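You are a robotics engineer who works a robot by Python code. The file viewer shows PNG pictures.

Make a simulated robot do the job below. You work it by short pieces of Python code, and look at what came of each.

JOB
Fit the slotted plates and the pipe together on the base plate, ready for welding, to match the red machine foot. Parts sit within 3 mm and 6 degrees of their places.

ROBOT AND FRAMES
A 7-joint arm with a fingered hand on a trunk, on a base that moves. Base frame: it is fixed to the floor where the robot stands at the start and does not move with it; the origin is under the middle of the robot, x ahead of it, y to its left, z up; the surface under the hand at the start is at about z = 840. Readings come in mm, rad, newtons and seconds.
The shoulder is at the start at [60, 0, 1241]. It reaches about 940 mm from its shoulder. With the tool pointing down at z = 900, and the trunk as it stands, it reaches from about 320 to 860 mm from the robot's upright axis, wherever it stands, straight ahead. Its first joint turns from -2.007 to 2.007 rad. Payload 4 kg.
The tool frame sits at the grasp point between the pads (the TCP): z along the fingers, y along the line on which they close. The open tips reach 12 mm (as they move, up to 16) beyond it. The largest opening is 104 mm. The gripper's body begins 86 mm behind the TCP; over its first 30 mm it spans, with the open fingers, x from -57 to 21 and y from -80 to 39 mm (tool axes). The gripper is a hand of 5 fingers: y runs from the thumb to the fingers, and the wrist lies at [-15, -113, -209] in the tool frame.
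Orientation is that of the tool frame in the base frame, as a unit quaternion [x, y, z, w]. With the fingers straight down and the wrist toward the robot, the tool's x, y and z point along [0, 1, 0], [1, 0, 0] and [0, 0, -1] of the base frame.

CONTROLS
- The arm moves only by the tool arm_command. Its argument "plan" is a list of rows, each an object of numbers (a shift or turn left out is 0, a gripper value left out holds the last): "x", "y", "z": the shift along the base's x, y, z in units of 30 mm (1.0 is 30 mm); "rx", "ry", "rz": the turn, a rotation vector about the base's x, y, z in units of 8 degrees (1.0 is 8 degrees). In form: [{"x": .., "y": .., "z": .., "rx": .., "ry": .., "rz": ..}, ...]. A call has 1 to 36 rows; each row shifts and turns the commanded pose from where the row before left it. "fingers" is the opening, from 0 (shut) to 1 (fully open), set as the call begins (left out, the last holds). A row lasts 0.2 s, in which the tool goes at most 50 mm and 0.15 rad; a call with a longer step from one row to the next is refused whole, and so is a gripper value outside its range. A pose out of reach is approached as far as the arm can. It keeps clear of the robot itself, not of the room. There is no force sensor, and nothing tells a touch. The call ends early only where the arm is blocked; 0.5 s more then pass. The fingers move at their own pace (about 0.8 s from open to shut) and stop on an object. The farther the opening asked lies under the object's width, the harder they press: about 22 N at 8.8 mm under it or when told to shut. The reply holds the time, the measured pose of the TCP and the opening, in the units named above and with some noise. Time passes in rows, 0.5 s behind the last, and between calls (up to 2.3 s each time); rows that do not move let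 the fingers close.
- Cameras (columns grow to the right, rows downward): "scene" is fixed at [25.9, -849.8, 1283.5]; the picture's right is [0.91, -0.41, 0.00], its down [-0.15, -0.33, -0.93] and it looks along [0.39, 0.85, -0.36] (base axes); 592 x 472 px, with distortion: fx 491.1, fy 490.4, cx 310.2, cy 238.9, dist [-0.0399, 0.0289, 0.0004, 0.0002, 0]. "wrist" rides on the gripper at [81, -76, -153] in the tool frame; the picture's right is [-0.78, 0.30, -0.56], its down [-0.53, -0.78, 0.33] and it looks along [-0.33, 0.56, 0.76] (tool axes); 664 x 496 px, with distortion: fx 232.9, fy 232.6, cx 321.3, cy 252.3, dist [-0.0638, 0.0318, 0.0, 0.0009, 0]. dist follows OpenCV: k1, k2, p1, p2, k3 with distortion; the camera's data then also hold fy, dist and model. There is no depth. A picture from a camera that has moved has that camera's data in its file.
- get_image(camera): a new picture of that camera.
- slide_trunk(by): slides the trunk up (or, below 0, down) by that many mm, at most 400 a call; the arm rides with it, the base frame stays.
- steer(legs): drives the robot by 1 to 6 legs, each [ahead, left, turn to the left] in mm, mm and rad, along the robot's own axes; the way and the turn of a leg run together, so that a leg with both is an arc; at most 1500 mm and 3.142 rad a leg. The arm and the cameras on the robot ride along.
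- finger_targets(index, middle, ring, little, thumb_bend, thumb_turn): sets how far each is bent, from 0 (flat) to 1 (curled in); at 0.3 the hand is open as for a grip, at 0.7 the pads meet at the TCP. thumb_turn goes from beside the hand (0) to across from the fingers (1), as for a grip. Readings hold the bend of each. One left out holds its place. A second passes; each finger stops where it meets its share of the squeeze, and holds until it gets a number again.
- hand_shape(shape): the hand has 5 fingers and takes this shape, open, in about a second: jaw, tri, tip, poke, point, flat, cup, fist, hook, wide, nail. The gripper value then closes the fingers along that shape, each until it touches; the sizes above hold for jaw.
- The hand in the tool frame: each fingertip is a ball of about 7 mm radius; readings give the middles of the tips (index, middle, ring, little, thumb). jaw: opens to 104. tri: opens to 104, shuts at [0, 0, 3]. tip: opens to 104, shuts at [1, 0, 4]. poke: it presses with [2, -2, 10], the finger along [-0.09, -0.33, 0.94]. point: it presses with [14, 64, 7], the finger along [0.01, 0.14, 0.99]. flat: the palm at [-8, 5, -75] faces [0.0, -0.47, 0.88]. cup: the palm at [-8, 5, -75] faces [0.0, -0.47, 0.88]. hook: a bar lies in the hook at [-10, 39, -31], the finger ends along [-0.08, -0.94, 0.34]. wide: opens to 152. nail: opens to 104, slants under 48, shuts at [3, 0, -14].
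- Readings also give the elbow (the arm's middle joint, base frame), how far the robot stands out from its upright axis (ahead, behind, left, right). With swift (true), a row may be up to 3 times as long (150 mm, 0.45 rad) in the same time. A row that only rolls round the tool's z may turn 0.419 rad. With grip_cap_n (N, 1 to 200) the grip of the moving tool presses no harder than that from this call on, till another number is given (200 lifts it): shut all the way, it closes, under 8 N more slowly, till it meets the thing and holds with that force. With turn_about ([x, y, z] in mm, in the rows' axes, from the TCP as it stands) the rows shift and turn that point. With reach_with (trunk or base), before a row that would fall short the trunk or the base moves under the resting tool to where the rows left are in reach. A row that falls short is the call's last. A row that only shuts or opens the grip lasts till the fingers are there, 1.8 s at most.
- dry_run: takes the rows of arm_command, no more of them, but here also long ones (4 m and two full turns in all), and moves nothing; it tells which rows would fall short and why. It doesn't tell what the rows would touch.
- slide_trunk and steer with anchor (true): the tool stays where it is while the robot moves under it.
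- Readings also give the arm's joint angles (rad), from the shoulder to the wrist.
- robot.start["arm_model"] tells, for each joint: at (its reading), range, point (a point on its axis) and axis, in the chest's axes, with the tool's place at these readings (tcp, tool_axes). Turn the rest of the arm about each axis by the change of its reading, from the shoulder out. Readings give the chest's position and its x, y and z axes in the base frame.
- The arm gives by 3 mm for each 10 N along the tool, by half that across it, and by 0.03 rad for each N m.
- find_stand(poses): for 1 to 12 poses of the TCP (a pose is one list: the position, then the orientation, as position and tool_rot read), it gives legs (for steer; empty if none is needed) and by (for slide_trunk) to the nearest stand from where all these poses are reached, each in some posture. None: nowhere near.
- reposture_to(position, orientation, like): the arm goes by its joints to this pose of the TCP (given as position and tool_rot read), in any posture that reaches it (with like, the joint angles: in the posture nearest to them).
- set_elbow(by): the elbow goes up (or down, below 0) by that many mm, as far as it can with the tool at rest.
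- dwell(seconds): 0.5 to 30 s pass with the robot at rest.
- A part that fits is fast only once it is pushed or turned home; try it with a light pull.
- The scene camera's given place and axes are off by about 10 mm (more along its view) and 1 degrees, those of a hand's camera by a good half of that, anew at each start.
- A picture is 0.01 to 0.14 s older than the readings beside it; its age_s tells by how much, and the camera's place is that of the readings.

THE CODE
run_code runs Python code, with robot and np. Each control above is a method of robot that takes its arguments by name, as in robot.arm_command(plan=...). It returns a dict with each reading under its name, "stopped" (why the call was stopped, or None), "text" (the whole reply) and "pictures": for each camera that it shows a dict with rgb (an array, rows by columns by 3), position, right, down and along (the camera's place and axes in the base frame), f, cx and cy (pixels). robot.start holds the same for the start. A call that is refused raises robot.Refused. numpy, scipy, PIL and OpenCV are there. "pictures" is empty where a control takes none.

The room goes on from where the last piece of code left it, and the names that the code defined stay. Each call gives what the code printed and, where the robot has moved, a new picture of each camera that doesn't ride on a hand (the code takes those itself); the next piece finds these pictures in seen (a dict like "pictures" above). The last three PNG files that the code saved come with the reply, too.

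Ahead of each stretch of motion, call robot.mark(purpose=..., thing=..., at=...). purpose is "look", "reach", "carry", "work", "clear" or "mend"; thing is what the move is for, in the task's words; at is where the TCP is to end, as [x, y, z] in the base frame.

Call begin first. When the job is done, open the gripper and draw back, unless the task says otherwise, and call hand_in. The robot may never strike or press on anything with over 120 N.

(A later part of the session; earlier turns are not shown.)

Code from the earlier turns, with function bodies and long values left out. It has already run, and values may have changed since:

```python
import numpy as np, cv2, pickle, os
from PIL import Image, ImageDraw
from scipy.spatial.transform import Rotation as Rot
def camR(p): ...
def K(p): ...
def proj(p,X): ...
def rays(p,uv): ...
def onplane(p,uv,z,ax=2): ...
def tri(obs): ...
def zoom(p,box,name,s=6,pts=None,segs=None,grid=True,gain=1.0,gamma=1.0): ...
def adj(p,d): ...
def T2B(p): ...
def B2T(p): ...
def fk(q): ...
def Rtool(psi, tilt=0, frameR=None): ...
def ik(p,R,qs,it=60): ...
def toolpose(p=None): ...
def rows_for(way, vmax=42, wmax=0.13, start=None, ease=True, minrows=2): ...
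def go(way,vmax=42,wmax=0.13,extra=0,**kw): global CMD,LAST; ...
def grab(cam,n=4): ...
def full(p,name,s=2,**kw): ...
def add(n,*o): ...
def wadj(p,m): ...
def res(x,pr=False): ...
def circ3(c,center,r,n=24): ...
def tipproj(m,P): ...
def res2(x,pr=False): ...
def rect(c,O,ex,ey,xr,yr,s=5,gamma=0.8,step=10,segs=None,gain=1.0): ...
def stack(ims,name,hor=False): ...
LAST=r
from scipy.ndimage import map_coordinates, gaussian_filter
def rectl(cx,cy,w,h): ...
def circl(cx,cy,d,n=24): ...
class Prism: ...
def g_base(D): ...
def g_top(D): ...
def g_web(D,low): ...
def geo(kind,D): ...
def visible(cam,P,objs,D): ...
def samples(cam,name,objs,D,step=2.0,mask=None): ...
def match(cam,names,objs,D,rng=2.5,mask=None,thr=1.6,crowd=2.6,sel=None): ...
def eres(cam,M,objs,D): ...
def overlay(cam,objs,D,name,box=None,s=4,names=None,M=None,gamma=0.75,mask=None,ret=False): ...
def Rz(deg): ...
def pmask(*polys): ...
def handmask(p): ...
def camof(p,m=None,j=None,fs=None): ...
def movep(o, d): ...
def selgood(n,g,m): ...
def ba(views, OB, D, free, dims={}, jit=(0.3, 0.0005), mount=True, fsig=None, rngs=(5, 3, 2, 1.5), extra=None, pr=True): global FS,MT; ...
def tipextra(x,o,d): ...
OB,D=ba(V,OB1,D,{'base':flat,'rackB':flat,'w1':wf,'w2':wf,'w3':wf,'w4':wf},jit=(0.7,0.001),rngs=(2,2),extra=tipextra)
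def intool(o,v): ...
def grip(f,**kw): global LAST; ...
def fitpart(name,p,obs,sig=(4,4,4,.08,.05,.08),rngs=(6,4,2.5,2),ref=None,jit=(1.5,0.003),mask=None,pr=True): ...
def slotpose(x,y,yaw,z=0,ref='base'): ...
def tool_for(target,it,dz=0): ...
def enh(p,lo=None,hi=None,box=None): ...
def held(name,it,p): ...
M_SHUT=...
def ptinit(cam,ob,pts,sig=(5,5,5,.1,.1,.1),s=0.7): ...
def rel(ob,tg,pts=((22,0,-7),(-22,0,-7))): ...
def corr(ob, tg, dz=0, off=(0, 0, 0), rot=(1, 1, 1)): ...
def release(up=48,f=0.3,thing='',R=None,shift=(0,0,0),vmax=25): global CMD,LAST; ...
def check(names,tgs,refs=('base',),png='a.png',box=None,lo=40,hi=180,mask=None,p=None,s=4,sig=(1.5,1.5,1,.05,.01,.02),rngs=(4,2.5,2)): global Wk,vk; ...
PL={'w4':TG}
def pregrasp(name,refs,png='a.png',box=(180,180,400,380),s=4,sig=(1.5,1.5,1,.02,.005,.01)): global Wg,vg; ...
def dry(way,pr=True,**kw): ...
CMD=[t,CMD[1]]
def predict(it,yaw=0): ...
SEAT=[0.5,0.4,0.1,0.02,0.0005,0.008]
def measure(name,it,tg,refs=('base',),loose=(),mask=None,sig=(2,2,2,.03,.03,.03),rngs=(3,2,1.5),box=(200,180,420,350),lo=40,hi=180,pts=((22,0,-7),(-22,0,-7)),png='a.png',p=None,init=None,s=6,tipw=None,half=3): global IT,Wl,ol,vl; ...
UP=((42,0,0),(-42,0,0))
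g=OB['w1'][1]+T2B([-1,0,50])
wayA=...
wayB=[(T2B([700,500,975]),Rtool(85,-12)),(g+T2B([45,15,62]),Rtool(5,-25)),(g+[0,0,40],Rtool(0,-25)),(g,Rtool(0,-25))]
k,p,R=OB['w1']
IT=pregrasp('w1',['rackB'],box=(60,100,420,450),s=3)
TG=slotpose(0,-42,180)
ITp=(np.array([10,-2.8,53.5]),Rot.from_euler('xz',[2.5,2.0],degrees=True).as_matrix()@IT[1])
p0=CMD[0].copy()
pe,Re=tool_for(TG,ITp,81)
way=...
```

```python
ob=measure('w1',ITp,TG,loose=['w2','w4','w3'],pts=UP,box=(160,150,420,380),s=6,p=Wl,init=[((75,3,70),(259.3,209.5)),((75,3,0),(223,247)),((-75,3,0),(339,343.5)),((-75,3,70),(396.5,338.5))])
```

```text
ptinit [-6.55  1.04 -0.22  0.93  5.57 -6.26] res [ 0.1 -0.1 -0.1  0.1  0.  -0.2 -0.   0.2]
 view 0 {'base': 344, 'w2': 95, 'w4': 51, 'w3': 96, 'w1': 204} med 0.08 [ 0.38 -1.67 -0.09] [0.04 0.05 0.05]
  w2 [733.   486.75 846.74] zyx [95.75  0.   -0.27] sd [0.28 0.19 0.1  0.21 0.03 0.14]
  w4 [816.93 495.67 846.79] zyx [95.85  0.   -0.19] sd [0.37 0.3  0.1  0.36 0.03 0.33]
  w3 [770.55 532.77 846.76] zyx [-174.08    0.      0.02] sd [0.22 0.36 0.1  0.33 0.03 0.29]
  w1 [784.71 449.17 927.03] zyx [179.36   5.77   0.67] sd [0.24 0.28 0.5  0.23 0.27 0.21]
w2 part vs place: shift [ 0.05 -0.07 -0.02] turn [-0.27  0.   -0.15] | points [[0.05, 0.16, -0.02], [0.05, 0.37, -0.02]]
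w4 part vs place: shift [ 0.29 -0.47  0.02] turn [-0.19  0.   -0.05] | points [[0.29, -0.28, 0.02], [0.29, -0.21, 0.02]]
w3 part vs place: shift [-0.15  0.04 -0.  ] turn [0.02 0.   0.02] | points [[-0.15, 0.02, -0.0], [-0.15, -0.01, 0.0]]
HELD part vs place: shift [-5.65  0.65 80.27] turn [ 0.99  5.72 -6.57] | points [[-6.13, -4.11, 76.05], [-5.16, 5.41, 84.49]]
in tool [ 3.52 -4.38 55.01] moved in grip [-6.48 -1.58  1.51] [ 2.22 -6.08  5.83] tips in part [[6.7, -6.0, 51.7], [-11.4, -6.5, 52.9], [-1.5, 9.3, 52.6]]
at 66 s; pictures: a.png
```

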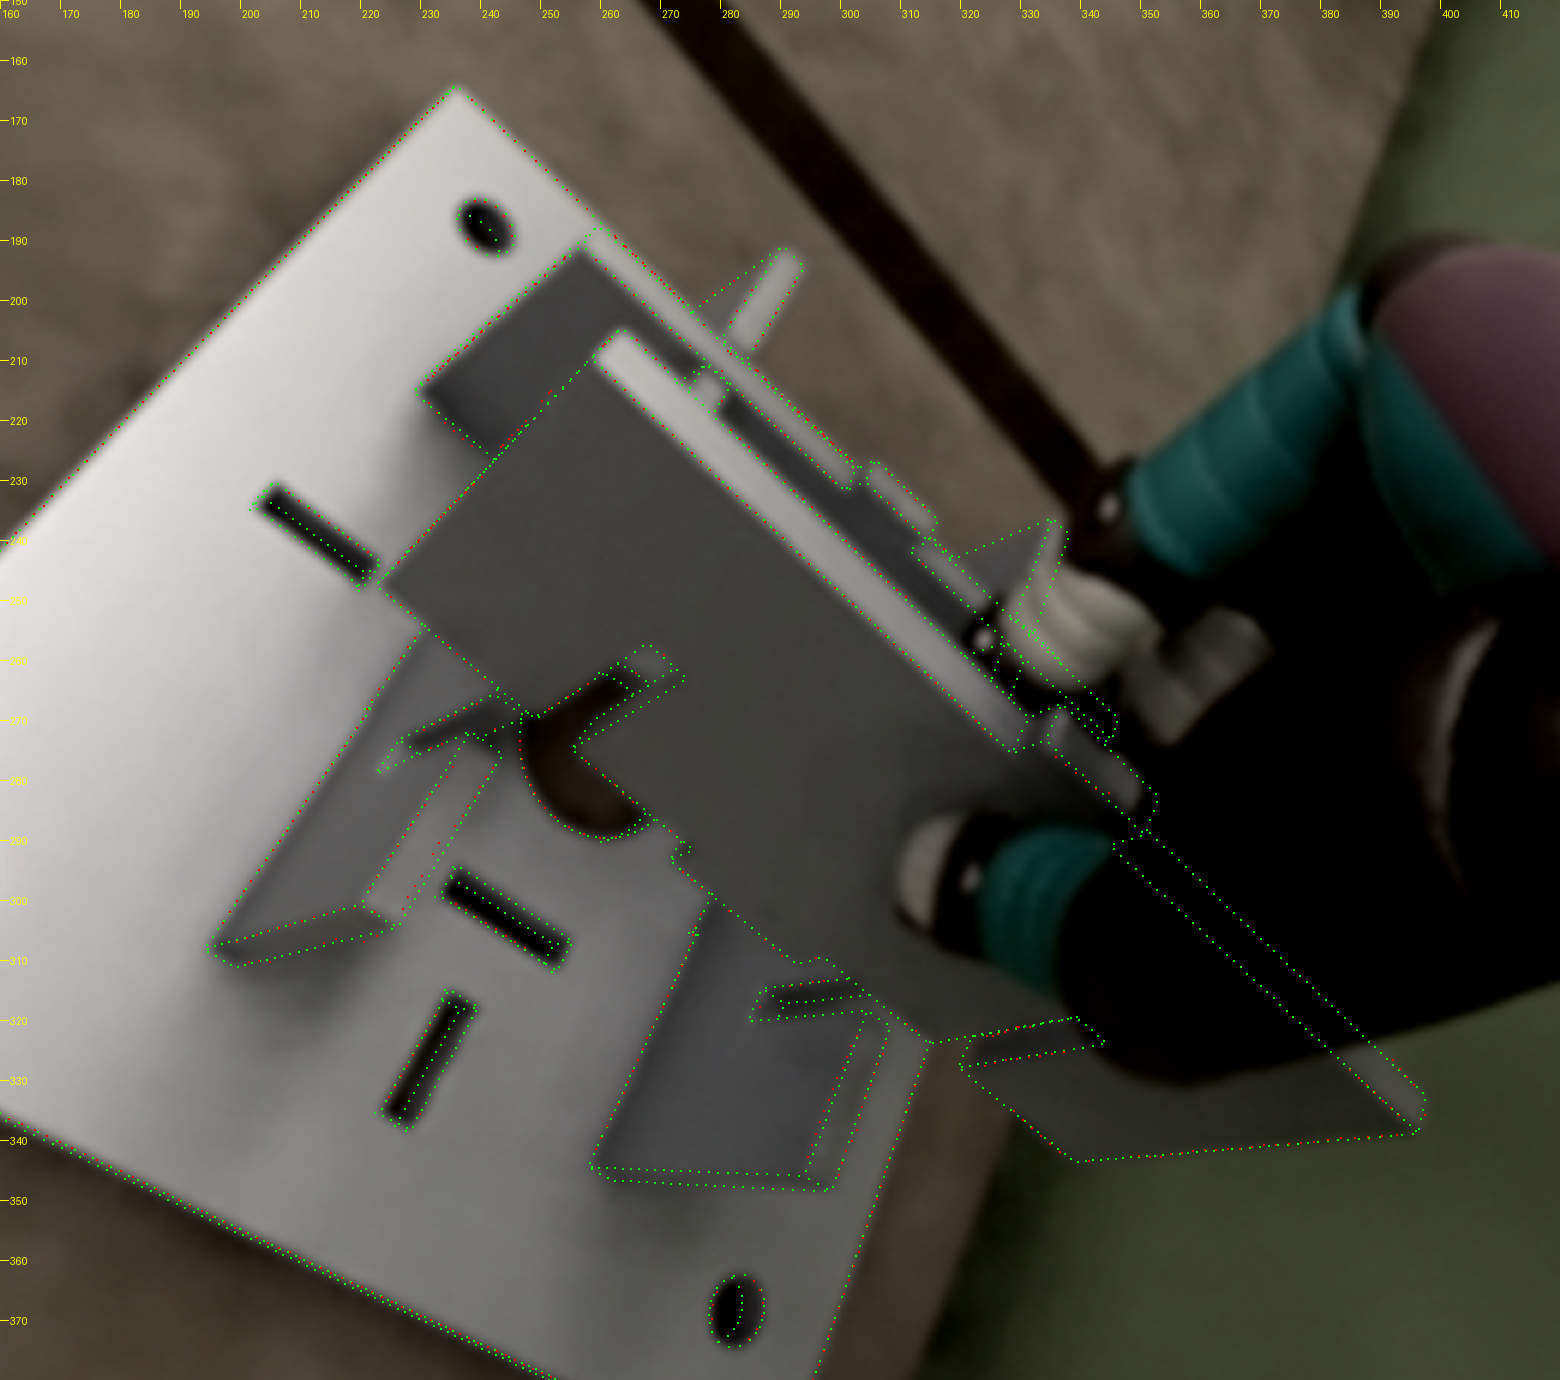

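```python
off=(0.0,-0.2,0)
r=go([corr(ob,TG,73.5,off)],vmax=4,wmax=0.035); print(r['fingertips'])
ob=measure('w1',IT,TG,loose=['w2','w4','w3'],pts=UP,box=(160,150,420,380),s=6,rngs=(4,3,2,1.5))
```

```text
rows 6 stopped None | err [1.12 0.73 1.16] [-0.21  0.17 -0.11] | at [780.42 450.27 976.9 ] grip 0.6 q [0.161, 1.244, 0.463, 0.937, 0.34, 0.913, -1.74]
[[6.9, 3.8, 4.0], [-10.8, 4.8, 3.1], [-24.8, -4.9, -65.2], [-37.0, -4.9, -70.6], [-1.9, -10.5, 1.8]]
 view 0 {'base': 190, 'w2': 72, 'w4': 56, 'w3': 55, 'w1': 65} med 0.08 [ 0.22 -1.29 -0.95] [ 0.04  0.04 -0.05]
  w2 [732.95 486.91 846.74] zyx [95.72  0.   -0.17] sd [0.33 0.2  0.1  0.23 0.03 0.14]
  w4 [816.94 495.75 846.79] zyx [95.84  0.   -0.19] sd [0.33 0.29 0.1  0.35 0.03 0.32]
  w3 [770.62 532.83 846.76] zyx [-174.06   -0.     -0.11] sd [0.37 0.38 0.1  0.39 0.03 0.32]
  w1 [781.86 448.34 920.96] zyx [-173.18   -0.27   -0.07] sd [0.42 0.7  1.22 0.69 0.62 0.56]
w2 part vs place: shift [ 0.22 -0.03 -0.02] turn [-0.17  0.   -0.18] | points [[0.22, 0.04, -0.02], [0.22, 0.31, -0.02]]
w4 part vs place: shift [ 0.37 -0.49  0.03] turn [-0.19  0.   -0.06] | points [[0.37, -0.31, 0.02], [0.37, -0.22, 0.03]]
w3 part vs place: shift [-0.23 -0.02  0.  ] turn [-0.11 -0.    0.04] | points [[-0.23, 0.14, 0.0], [-0.23, 0.08, 0.0]]
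HELD part vs place: shift [-2.72  1.18 74.19] turn [-0.07 -0.27  0.92] | points [[-2.73, 1.85, 74.4], [-2.72, 0.5, 73.99]]
in tool [ 3.   -4.5  54.78] moved in grip [-0.51 -0.12 -0.23] [-0.22  0.23 -0.85] tips in part [[8.4, -4.1, 50.7], [-8.9, -7.2, 53.1], [-2.0, 9.1, 52.7]]
at 68 s; pictures: scene, a.png
```

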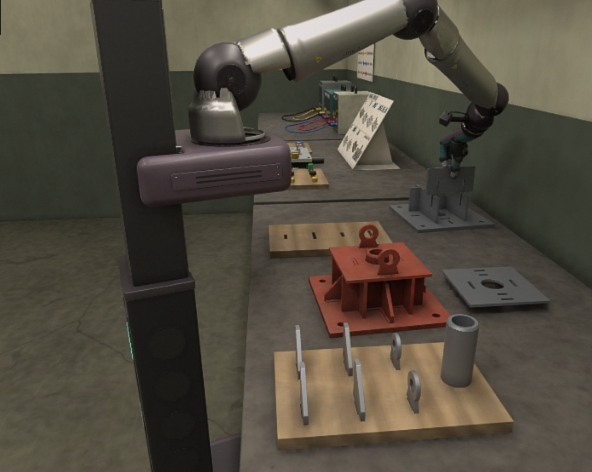

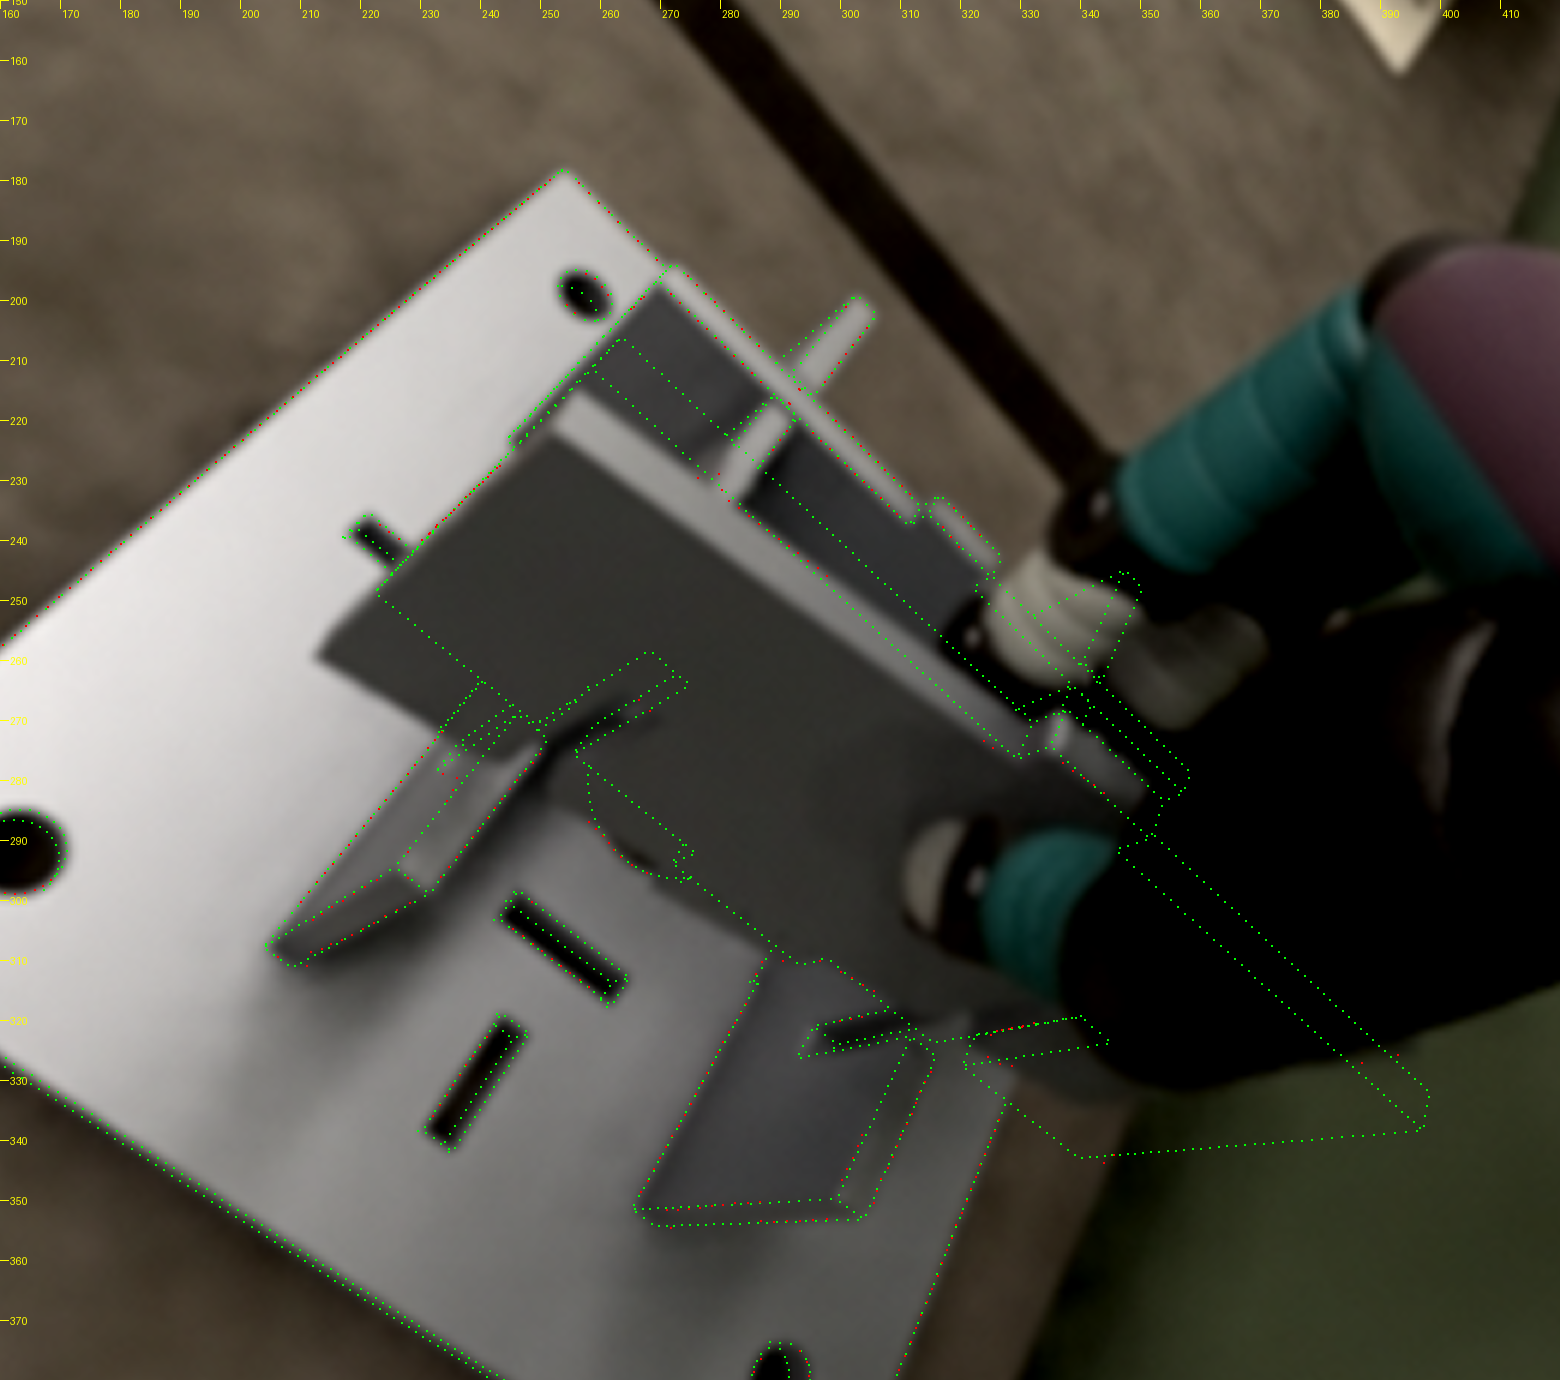

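```python
ob=measure('w1',IT,TG,loose=['w2','w4','w3'],pts=UP,box=(160,150,420,380),s=6,p=Wl,init=[((75,3,70),(251,222)),((75,3,0),(212,259.5)),((-75,3,0),(339,334.3)),((14,3,-7.8),(268,297.5)),((9,3,70),(329,276))])
print(LAST['text'])
```

```text
ptinit [ 1.65  2.19 -1.47  3.1  -1.11  8.96] res [ 0.3 -0.5 -0.1  0.3  0.3 -0.3  0.1 -0.1 -0.5  0.6]
 view 0 {'base': 183, 'w2': 72, 'w4': 58, 'w3': 64, 'w1': 142} med 0.07 [ 0.18 -1.26 -0.99] [ 0.03  0.03 -0.04]
  w2 [732.94 486.9  846.74] zyx [95.71  0.   -0.19] sd [0.33 0.2  0.1  0.23 0.03 0.14]
  w4 [816.93 495.73 846.79] zyx [95.82  0.   -0.19] sd [0.32 0.29 0.1  0.35 0.03 0.32]
  w3 [770.76 532.85 846.76] zyx [-174.05   -0.     -0.14] sd [0.25 0.38 0.1  0.39 0.03 0.31]
  w1 [780.48 445.31 920.52] zyx [-164.45   -1.91    2.7 ] sd [0.52 0.54 1.01 0.32 0.45 0.29]
w2 part vs place: shift [ 0.2  -0.03 -0.02] turn [-0.19  0.   -0.19] | points [[0.2, 0.07, -0.02], [0.2, 0.35, -0.02]]
w4 part vs place: shift [ 0.35 -0.48  0.03] turn [-0.19  0.   -0.08] | points [[0.35, -0.31, 0.02], [0.35, -0.2, 0.03]]
w3 part vs place: shift [-0.37 -0.02  0.  ] turn [-0.14 -0.    0.05] | points [[-0.37, 0.19, 0.0], [-0.37, 0.12, 0.0]]
HELD part vs place: shift [-1.04  4.06 73.76] turn [ 2.85 -1.68  9.69] | points [[-1.65, 11.09, 75.16], [-0.42, -2.98, 72.36]]
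in tool [ 5.08 -7.13 54.85] moved in grip [ 2.08 -2.63  0.07] [ 2.03  2.35 -8.81] tips in part [[7.1, -5.4, 51.3], [-10.4, -5.7, 54.1], [-1.2, 9.3, 52.8]]
t: 67.9
position: [884.5, 172.2, 976.4]
tool_rot: [0.041, 0.998, 0.029, 0.037]
grip_width: 0.6
shape: tri
bend: [0.71, 0.7, 1.0, 1.0, 0.67, 1.0]
fingertips: [[6.9, 3.8, 4.0], [-10.8, 4.8, 3.1], [-24.8, -4.9, -65.2], [-37.0, -4.9, -70.6], [-1.9, -10.5, 1.8]]
joint angles: [0.161, 1.244, 0.463, 0.937, 0.34, 0.913, -1.74]
elbow: [580.7, -35.0, 1353.6]
joints allow a turn about the tool's z of: [1.396, -0.698]
trunk travel left (down, up): [-821.0, 169.0]
robot x, y, heading: [191.9, 20.0, 0.002]
stands out: [751.0, 276.0, 276.0, 276.0]
chest position: [193.6, 20.3, 1241.3]
chest axes: [[1.0, -0.0011, -0.0028], [0.0011, 1.0, -0.0007], [0.0028, 0.0007, 1.0]]
at 68 s; pictures: a.png
```

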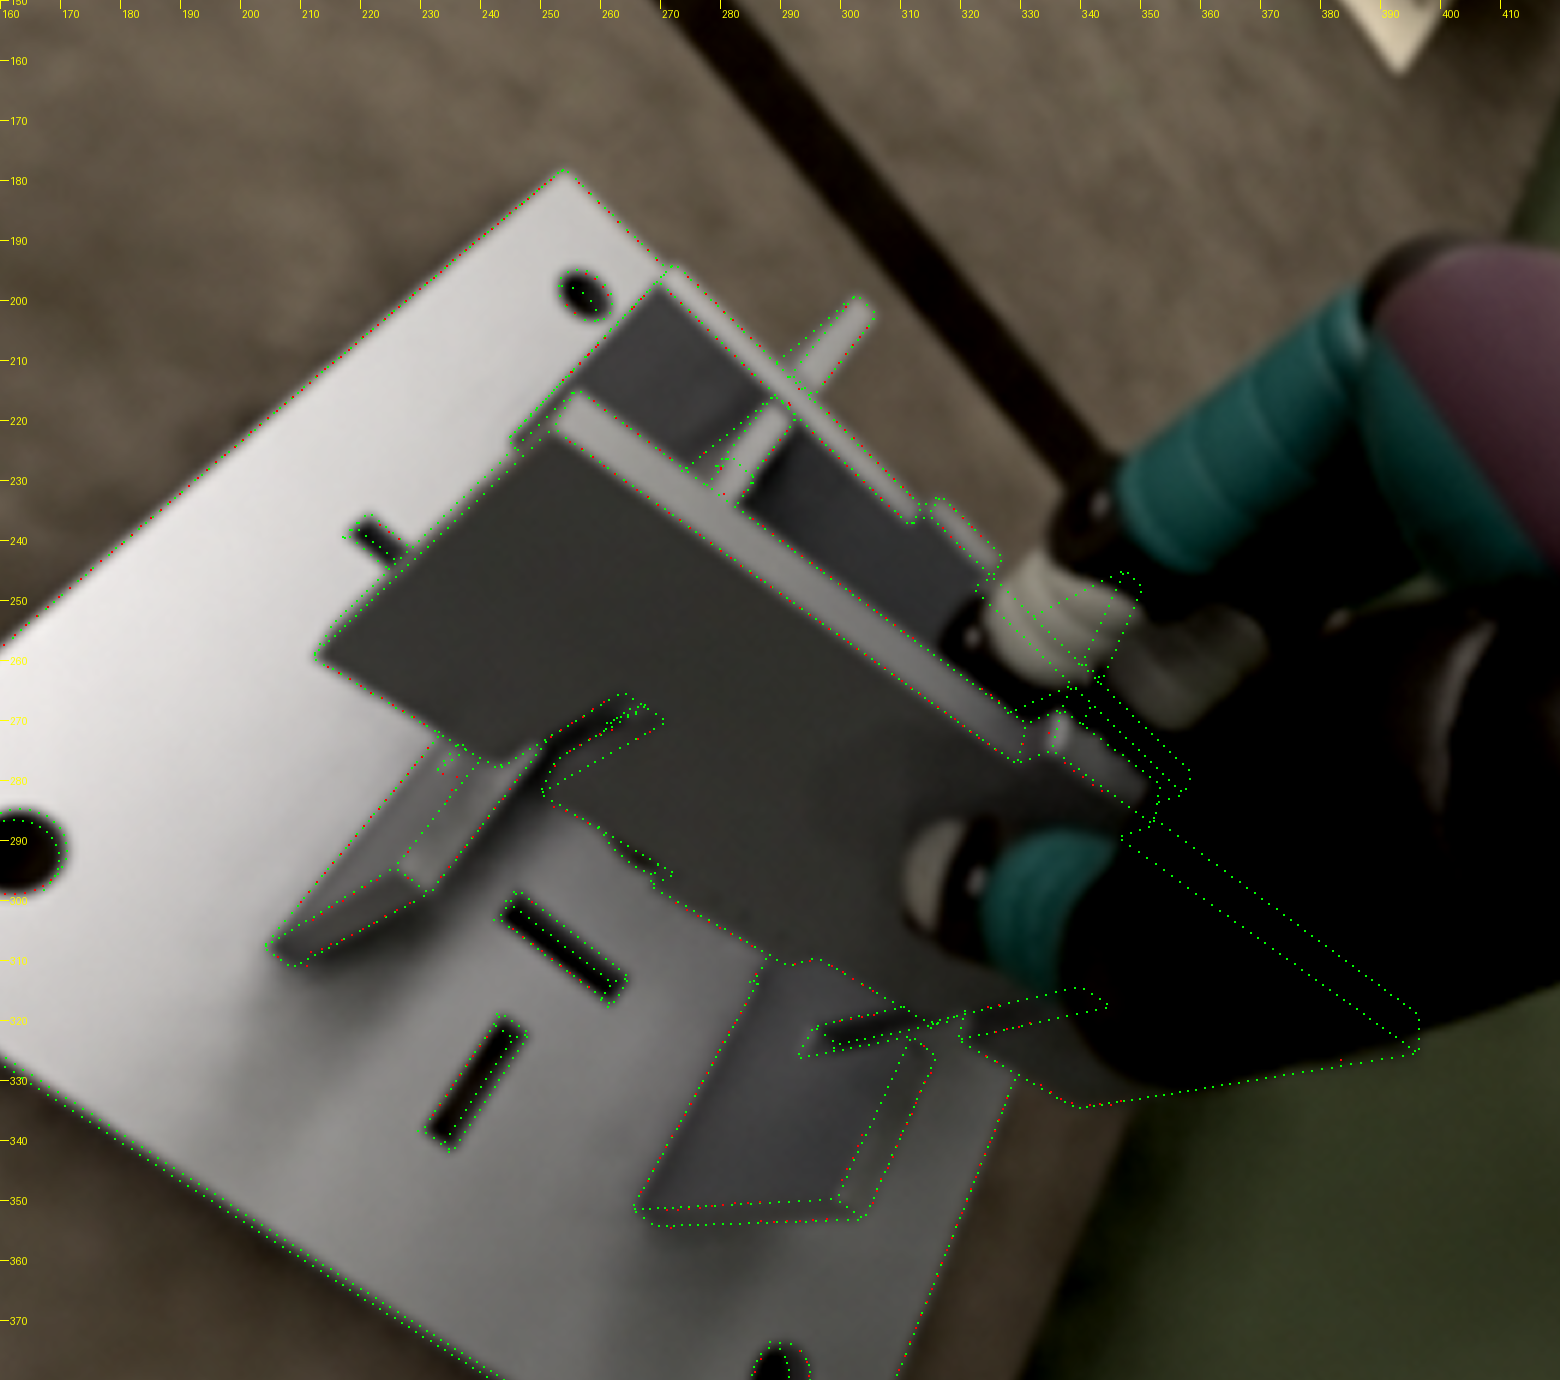

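```python
def tipyaw(tp): 
    tp=np.array(tp); return np.degrees(np.arctan2(tp[0,1]-tp[1,1],tp[0,0]-tp[1,0]))
W_=grab('wrist',4); print('change since',np.abs(W_['rgb']-Wl['rgb'])[200:340,200:400].max())
ty0=tipyaw(Wl['tips'])
r=go([corr(ob,TG,74.5,off)],vmax=3,wmax=0.025); print(r['fingertips'],ty0,tipyaw(r['fingertips']))
it=predict(IT,tipyaw(r['fingertips'])-ty0)
ob=measure('w1',it,TG,loose=['w2','w4','w3'],pts=UP,box=(160,150,420,380),s=6,rngs=(5,4,3,2,1.5))
```

```text
change since 4.8333282
rows 9 stopped None | err [0.77 0.99 0.66] [-0.08  0.13 -0.02] | at [777.76 452.02 977.26] grip 0.1 q [0.211, 1.18, 0.494, 1.117, 0.44, 0.684, -1.744]
[[8.3, 7.1, 4.3], [-9.7, 4.1, 3.1], [-24.8, -4.9, -65.2], [-37.0, -4.9, -70.6], [0.5, -9.7, 2.5]] -3.233612124887865 9.462322208025617
 view 0 {'base': 282, 'w2': 96, 'w4': 53, 'w3': 57, 'w1': 116} med 0.11 [ 0.2  -0.85  0.33] [0.09 0.04 0.01]
  w2 [732.93 486.85 846.74] zyx [95.82  0.   -0.2 ] sd [0.29 0.19 0.1  0.21 0.03 0.15]
  w4 [816.89 495.87 846.79] zyx [95.81  0.   -0.16] sd [0.32 0.3  0.1  0.35 0.03 0.33]
  w3 [770.65 532.78 846.76] zyx [-174.18   -0.     -0.06] sd [0.21 0.36 0.1  0.37 0.03 0.3 ]
  w1 [777.72 449.4  924.08] zyx [175.45  -0.59  -0.29] sd [0.27 0.59 0.98 0.51 0.32 0.35]
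w2 part vs place: shift [ 0.15 -0.01 -0.02] turn [-0.2   0.   -0.08] | points [[0.15, 0.17, -0.02], [0.15, 0.29, -0.02]]
w4 part vs place: shift [ 0.49 -0.45  0.03] turn [-0.16  0.   -0.09] | points [[0.5, -0.32, 0.02], [0.5, -0.19, 0.03]]
w3 part vs place: shift [-0.25  0.04 -0.  ] turn [-0.06 -0.   -0.08] | points [[-0.25, 0.05, -0.0], [-0.25, 0.17, -0.0]]
HELD part vs place: shift [ 1.29 -0.3  77.32] turn [ -0.34  -0.56 -10.45] | points [[0.59, -7.92, 77.76], [1.99, 7.31, 76.89]]
in tool [ 5.97 -8.07 52.7 ] moved in grip [ 0.88 -0.94 -2.15] [ 0.99 -0.45 -2.14] tips in part [[9.5, -8.5, 49.2], [-8.6, -8.1, 52.1], [-0.8, 7.0, 50.0]]
at 70 s; pictures: scene, a.png
```

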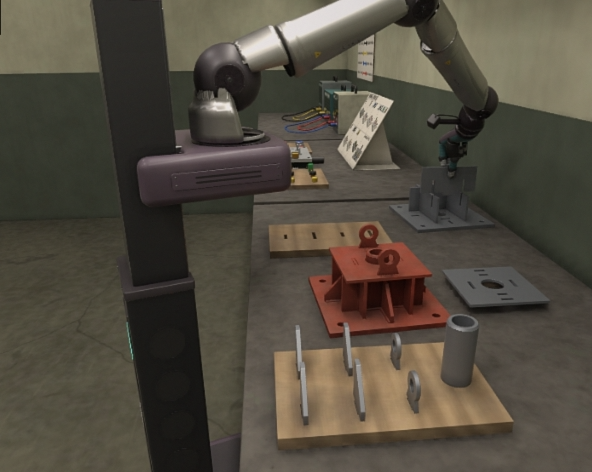

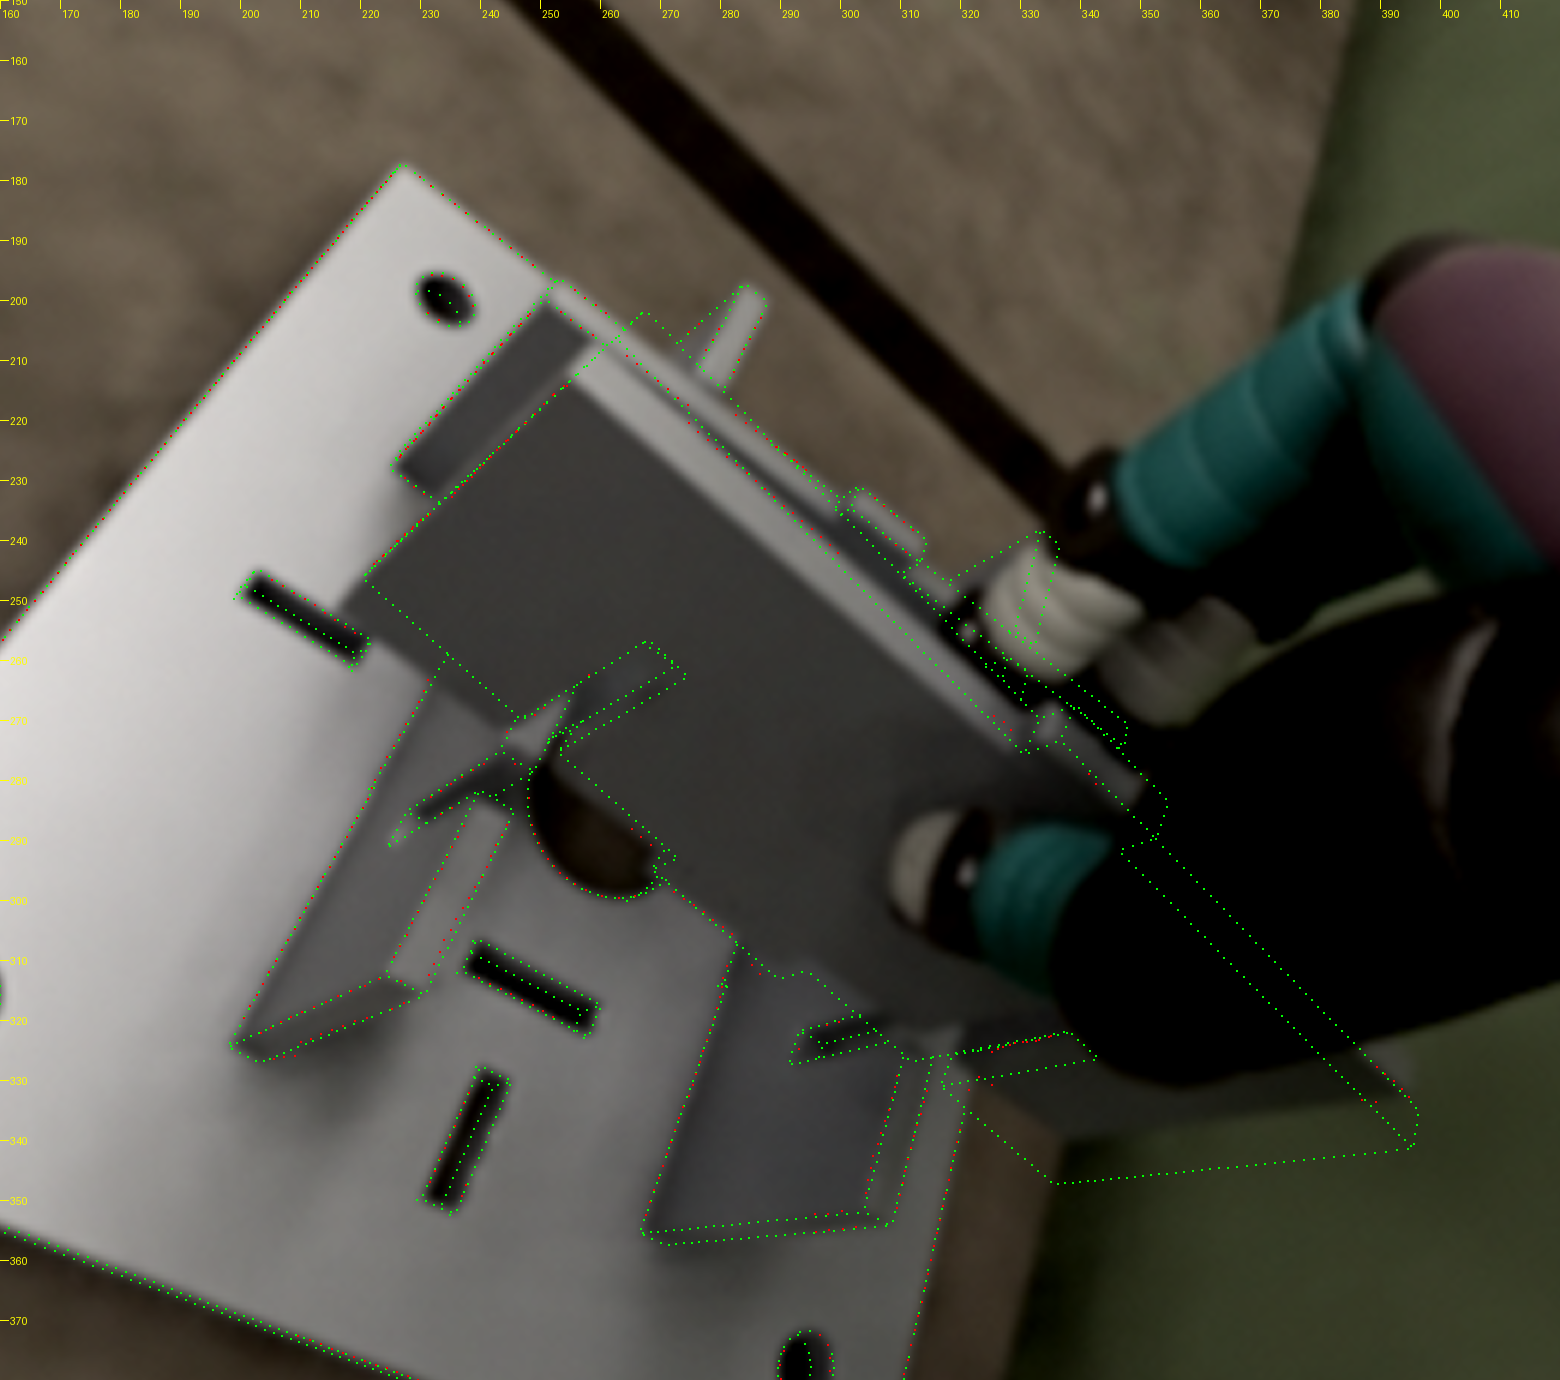

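```python
ims=[]
for i in range(4):
    r=robot.dwell(seconds=0.5); LAST=r; print(r['t'],[r['fingertips'][k] for k in (0,1,4)],round(tipyaw(r['fingertips']),1),r['bend'])
    w=grab('wrist',2); zoom(enh(w,40,180),(200,190,410,350),'t.png',s=3); ims.append(Image.open('t.png').copy())
stack(ims[:2],'t1.png',True); stack(ims[2:],'t2.png',True); stack([Image.open('t1.png'),Image.open('t2.png')],'a.png'); os.remove('t.png'); os.remove('t1.png'); os.remove('t2.png')
```

```text
70.8 [[8.3, 7.1, 4.3], [-12.8, 2.7, 2.6], [1.4, -9.8, 3.5]] 11.8 [0.7, 0.71, 1.0, 1.0, 0.67, 1.0]
71.3 [[9.6, 6.1, 3.5], [-13.1, 4.0, 3.2], [1.4, -9.8, 3.5]] 5.3 [0.7, 0.71, 1.0, 1.0, 0.67, 1.0]
71.8 [[8.2, 6.2, 3.9], [-14.2, 3.2, 2.6], [1.4, -9.8, 3.5]] 7.6 [0.7, 0.71, 1.0, 1.0, 0.67, 1.0]
72.3 [[10.2, 5.5, 3.4], [-12.7, 3.7, 3.2], [1.4, -9.8, 3.5]] 4.5 [0.7, 0.71, 1.0, 1.0, 0.67, 1.0]
at 72 s; pictures: scene, a.png
```

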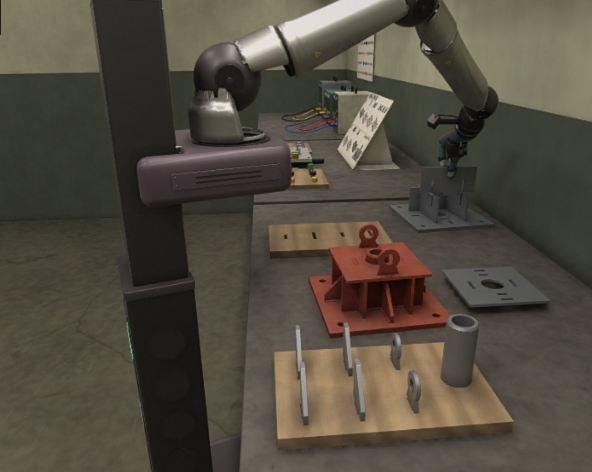

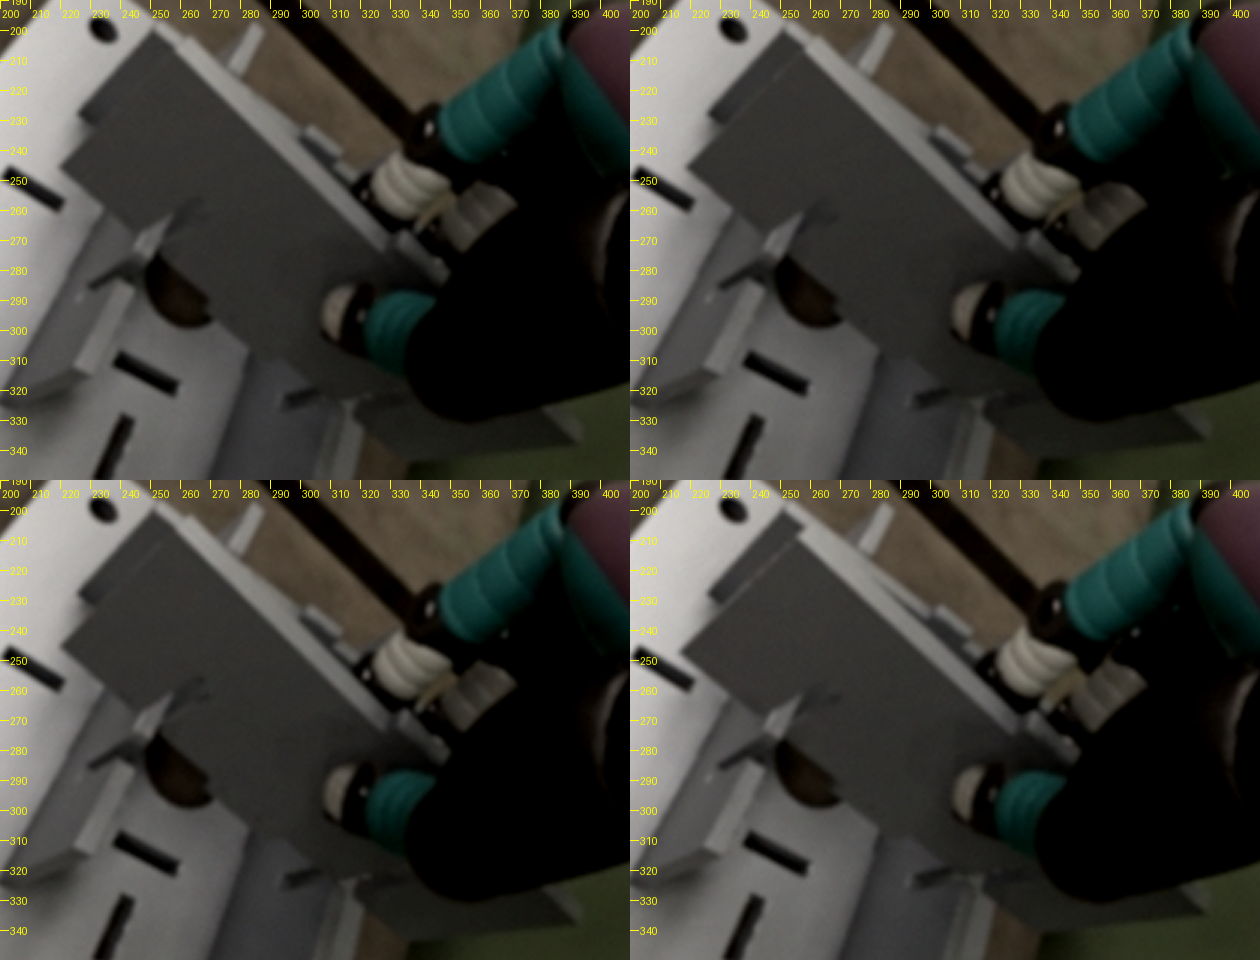

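```python
def search(cam,o,name,pivot,mask,yaws=np.arange(-10,10.1,2),rolls=np.arange(-4,4.1,2),pits=np.arange(-6,6.1,2),shifts=((0,0,0),),top=1):
    k,p,R=o[name]; s=samples(cam,name,o,D,2.0,None); L=(s['P']-p)@R; g=geo(k,D); T=g.segs[s['I'],1]-g.segs[s['I'],0]; T/=np.linalg.norm(T,axis=1)[:,None]
    im=gaussian_filter(np.log(cam['rgb']+15),(1.2,1.2,0)); gy,gx=np.gradient(im,axis=(0,1)); gx[mask>0]=0; gy[mask>0]=0; res=[]
    for y in yaws:
        for a in rolls:
            for b in pits:
                dR=R@Rot.from_euler('zxy',[y,a,b],degrees=True).as_matrix()@R.T
                for sh in shifts:
                    p2=pivot+dR@(p-pivot)+R@np.array(sh,float); R2=dR@R; P=L@R2.T+p2; uv=proj(cam,P); t=proj(cam,P+T@R2.T*0.2)-uv; t/=np.linalg.norm(t,axis=1)[:,None]
                    u=np.clip(np.round(uv[:,0]).astype(int),0,663); v=np.clip(np.round(uv[:,1]).astype(int),0,495)
                    e=np.linalg.norm(gx[v,u]*-t[:,1:2]+gy[v,u]*t[:,0:1],axis=1); res.append((np.minimum(e,0.08).mean(),y,a,b,sh,p2,R2))
    res.sort(key=lambda x:-x[0]); print('search',[(round(r[0],4),)+tuple(float(x) for x in r[1:4])+(r[4],) for r in res[:3]]); return (k,res[0][5],res[0][6])
def measure(name,it,tg,refs=('base',),loose=(),mask=None,sig=(2,2,2,.03,.03,.03),rngs=(3,2,1.5),box=(200,180,420,350),lo=40,hi=180,pts=((22,0,-7),(-22,0,-7)),png='a.png',p=None,init=None,s=6,tipw=None,wide=None):
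    global IT,Wl,vl,ol
    Wl=p or grab('wrist',6); mask=M_SHUT if mask is None else mask
    o=dict(OB); o[name]=held(name,it,Wl)
    vl=dict(p=Wl,mask=mask,names=list(refs)+list(loose)); ba([vl],o,D,{},jit=(2,0.004),mount=False,rngs=(4,2.5),pr=False)
    _,_,t,Rl=intool(o[name],vl); o[name]=(o[name][0],t+Rl@it[0],Rl@it[1])
    if init: o[name]=ptinit(vl['cam'],o[name],init)
    if wide is not None: o[name]=search(vl['cam'],o,name,t+Rl@[0,-2,3],mask,**wide)
    vl['names']=list(refs)+list(loose)+[name]
    ex=None
    if tipw:
        def ex(x,oo,d):
            q=(t+Wl['tips'][[0,1,4]]@Rl.T-oo[name][1])@oo[name][2]; sg=np.sign(q[2,1])
            return np.array([((q[0,1]+q[1,1])/2+q[2,1])/2*sg-0.8])/tipw
    ol,_=ba([vl],o,D,{**{n:SEAT for n in loose},name:list(sig)},jit=(2,0.004),mount=False,rngs=rngs,extra=ex,pr=False)
    print({n:len(m['I']) for n,m in vl['M'].items()},'jit',B2T(vl['j'][:3]),'med',np.median(np.abs(eres(vl['cam'],{name:vl['M'][name]},ol,D))).round(2))
    print('HELD',end=' '); rel(ol[name],tg,pts); IT=intool(ol[name],vl)[:2]
    print('in tool',IT[0],'moved in grip',IT[0]-it[0],np.degrees(Rot.from_matrix(IT[1]@it[1].T).as_rotvec()),'tips in part',((Wl['tips'][[0,1,4]]-IT[0])@IT[1]).round(1).tolist())
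    overlay(enh(vl['cam'],lo,hi),ol,D,png,box=box,s=s,gamma=0.9,M=vl['M'])
    return ol[name]
SH=[(a,b,0) for a in (-1.5,0,1.5) for b in (-1,1)]
ob=measure('w1',IT,TG,loose=['w2','w4','w3'],pts=UP,box=(180,170,420,370),s=6,wide=dict(shifts=SH))
```

```text
search [(np.float64(0.0421), 4.0, -2.0, -2.0, (1.5, 1, 0)), (np.float64(0.0418), 4.0, -2.0, 0.0, (1.5, 1, 0)), (np.float64(0.0402), 6.0, -2.0, -2.0, (1.5, 1, 0))]
{'base': 284, 'w2': 99, 'w4': 51, 'w3': 69, 'w1': 211} jit [ 0.17 -0.89  0.41] med 0.17
HELD part vs place: shift [ 3.11 -2.46 75.22] turn [-1.41 -0.71 -6.93] | points [[2.79, -7.52, 75.81], [3.42, 2.6, 74.64]]
in tool [ 8.08 -6.07 54.77] moved in grip [2.11 2.01 2.07] [-1.48  0.44 -3.33] tips in part [[8.9, -6.1, 51.6], [-13.9, -6.5, 54.3], [-1.5, 8.2, 51.2]]
at 72 s; pictures: a.png
```

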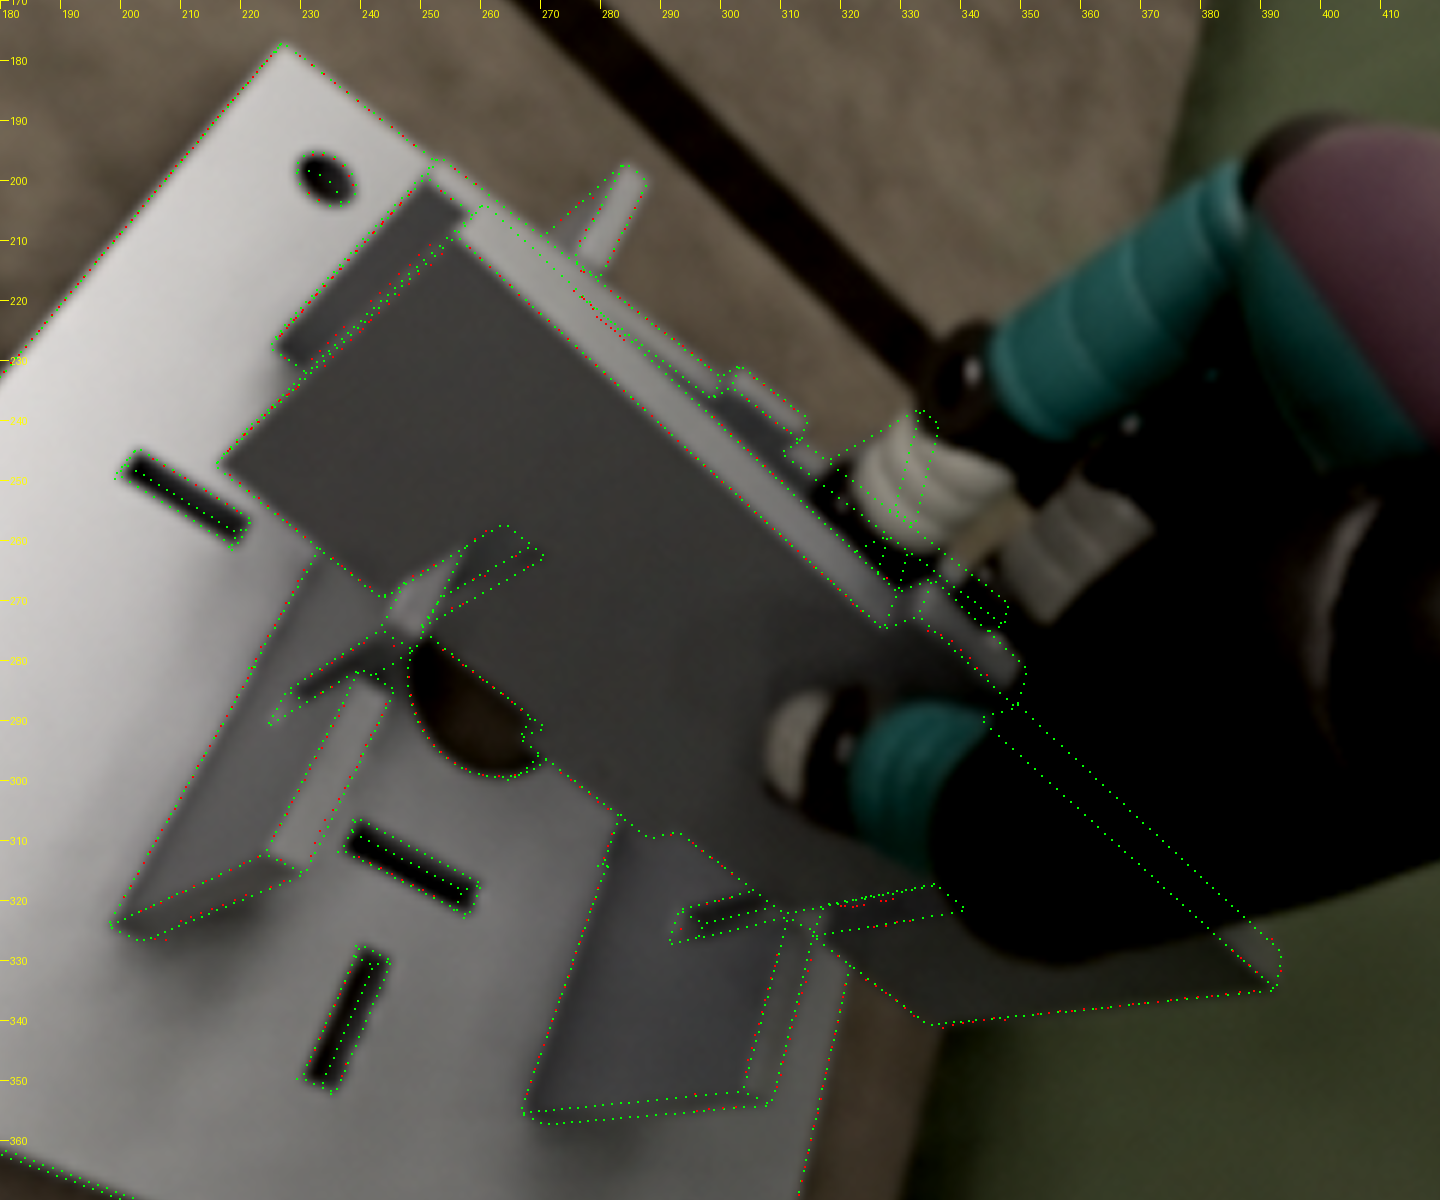

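```python
obm=movep(ob,np.r_[0,0,0,0,0,np.radians(-0.8)])
r=go([corr(obm,TG,71.5,off)],vmax=3,wmax=0.035); print(r['fingertips'],tipyaw(r['fingertips']))
ob=measure('w1',IT,TG,loose=['w2','w4','w3'],pts=UP,box=(180,170,420,370),s=6,wide=dict(shifts=SH))
```

```text
rows 6 stopped None | err [0.26 1.84 0.45] [ 0.15 -0.07 -0.06] | at [779.7  452.32 973.33] grip 0.1 q [0.188, 1.222, 0.485, 1.021, 0.382, 0.806, -1.799]
[[9.3, 4.2, 2.7], [-6.2, 6.0, 3.9], [-24.8, -4.9, -65.2], [-37.0, -4.9, -70.6], [-0.9, -10.8, 2.4]] -6.62403263451751
search [(np.float64(0.0416), 10.0, 2.0, 6.0, (0, 1, 0)), (np.float64(0.0416), 10.0, 4.0, 4.0, (0, 1, 0)), (np.float64(0.0415), 10.0, 4.0, 4.0, (-1.5, 1, 0))]
{'base': 205, 'w2': 80, 'w4': 53, 'w3': 91, 'w1': 146} jit [ 0.09 -1.11 -0.14] med 0.13
HELD part vs place: shift [-3.71  3.28 73.61] turn [ 2.96  4.35 12.67] | points [[-4.85, 12.56, 70.7], [-2.57, -6.01, 76.53]]
in tool [  4.52 -10.14  52.  ] moved in grip [-3.56 -4.07 -2.77] [  2.04  -2.58 -12.62] tips in part [[6.3, -8.0, 50.6], [-9.4, -8.1, 50.4], [-2.2, 8.0, 49.2]]
at 74 s; pictures: scene, a.png
```

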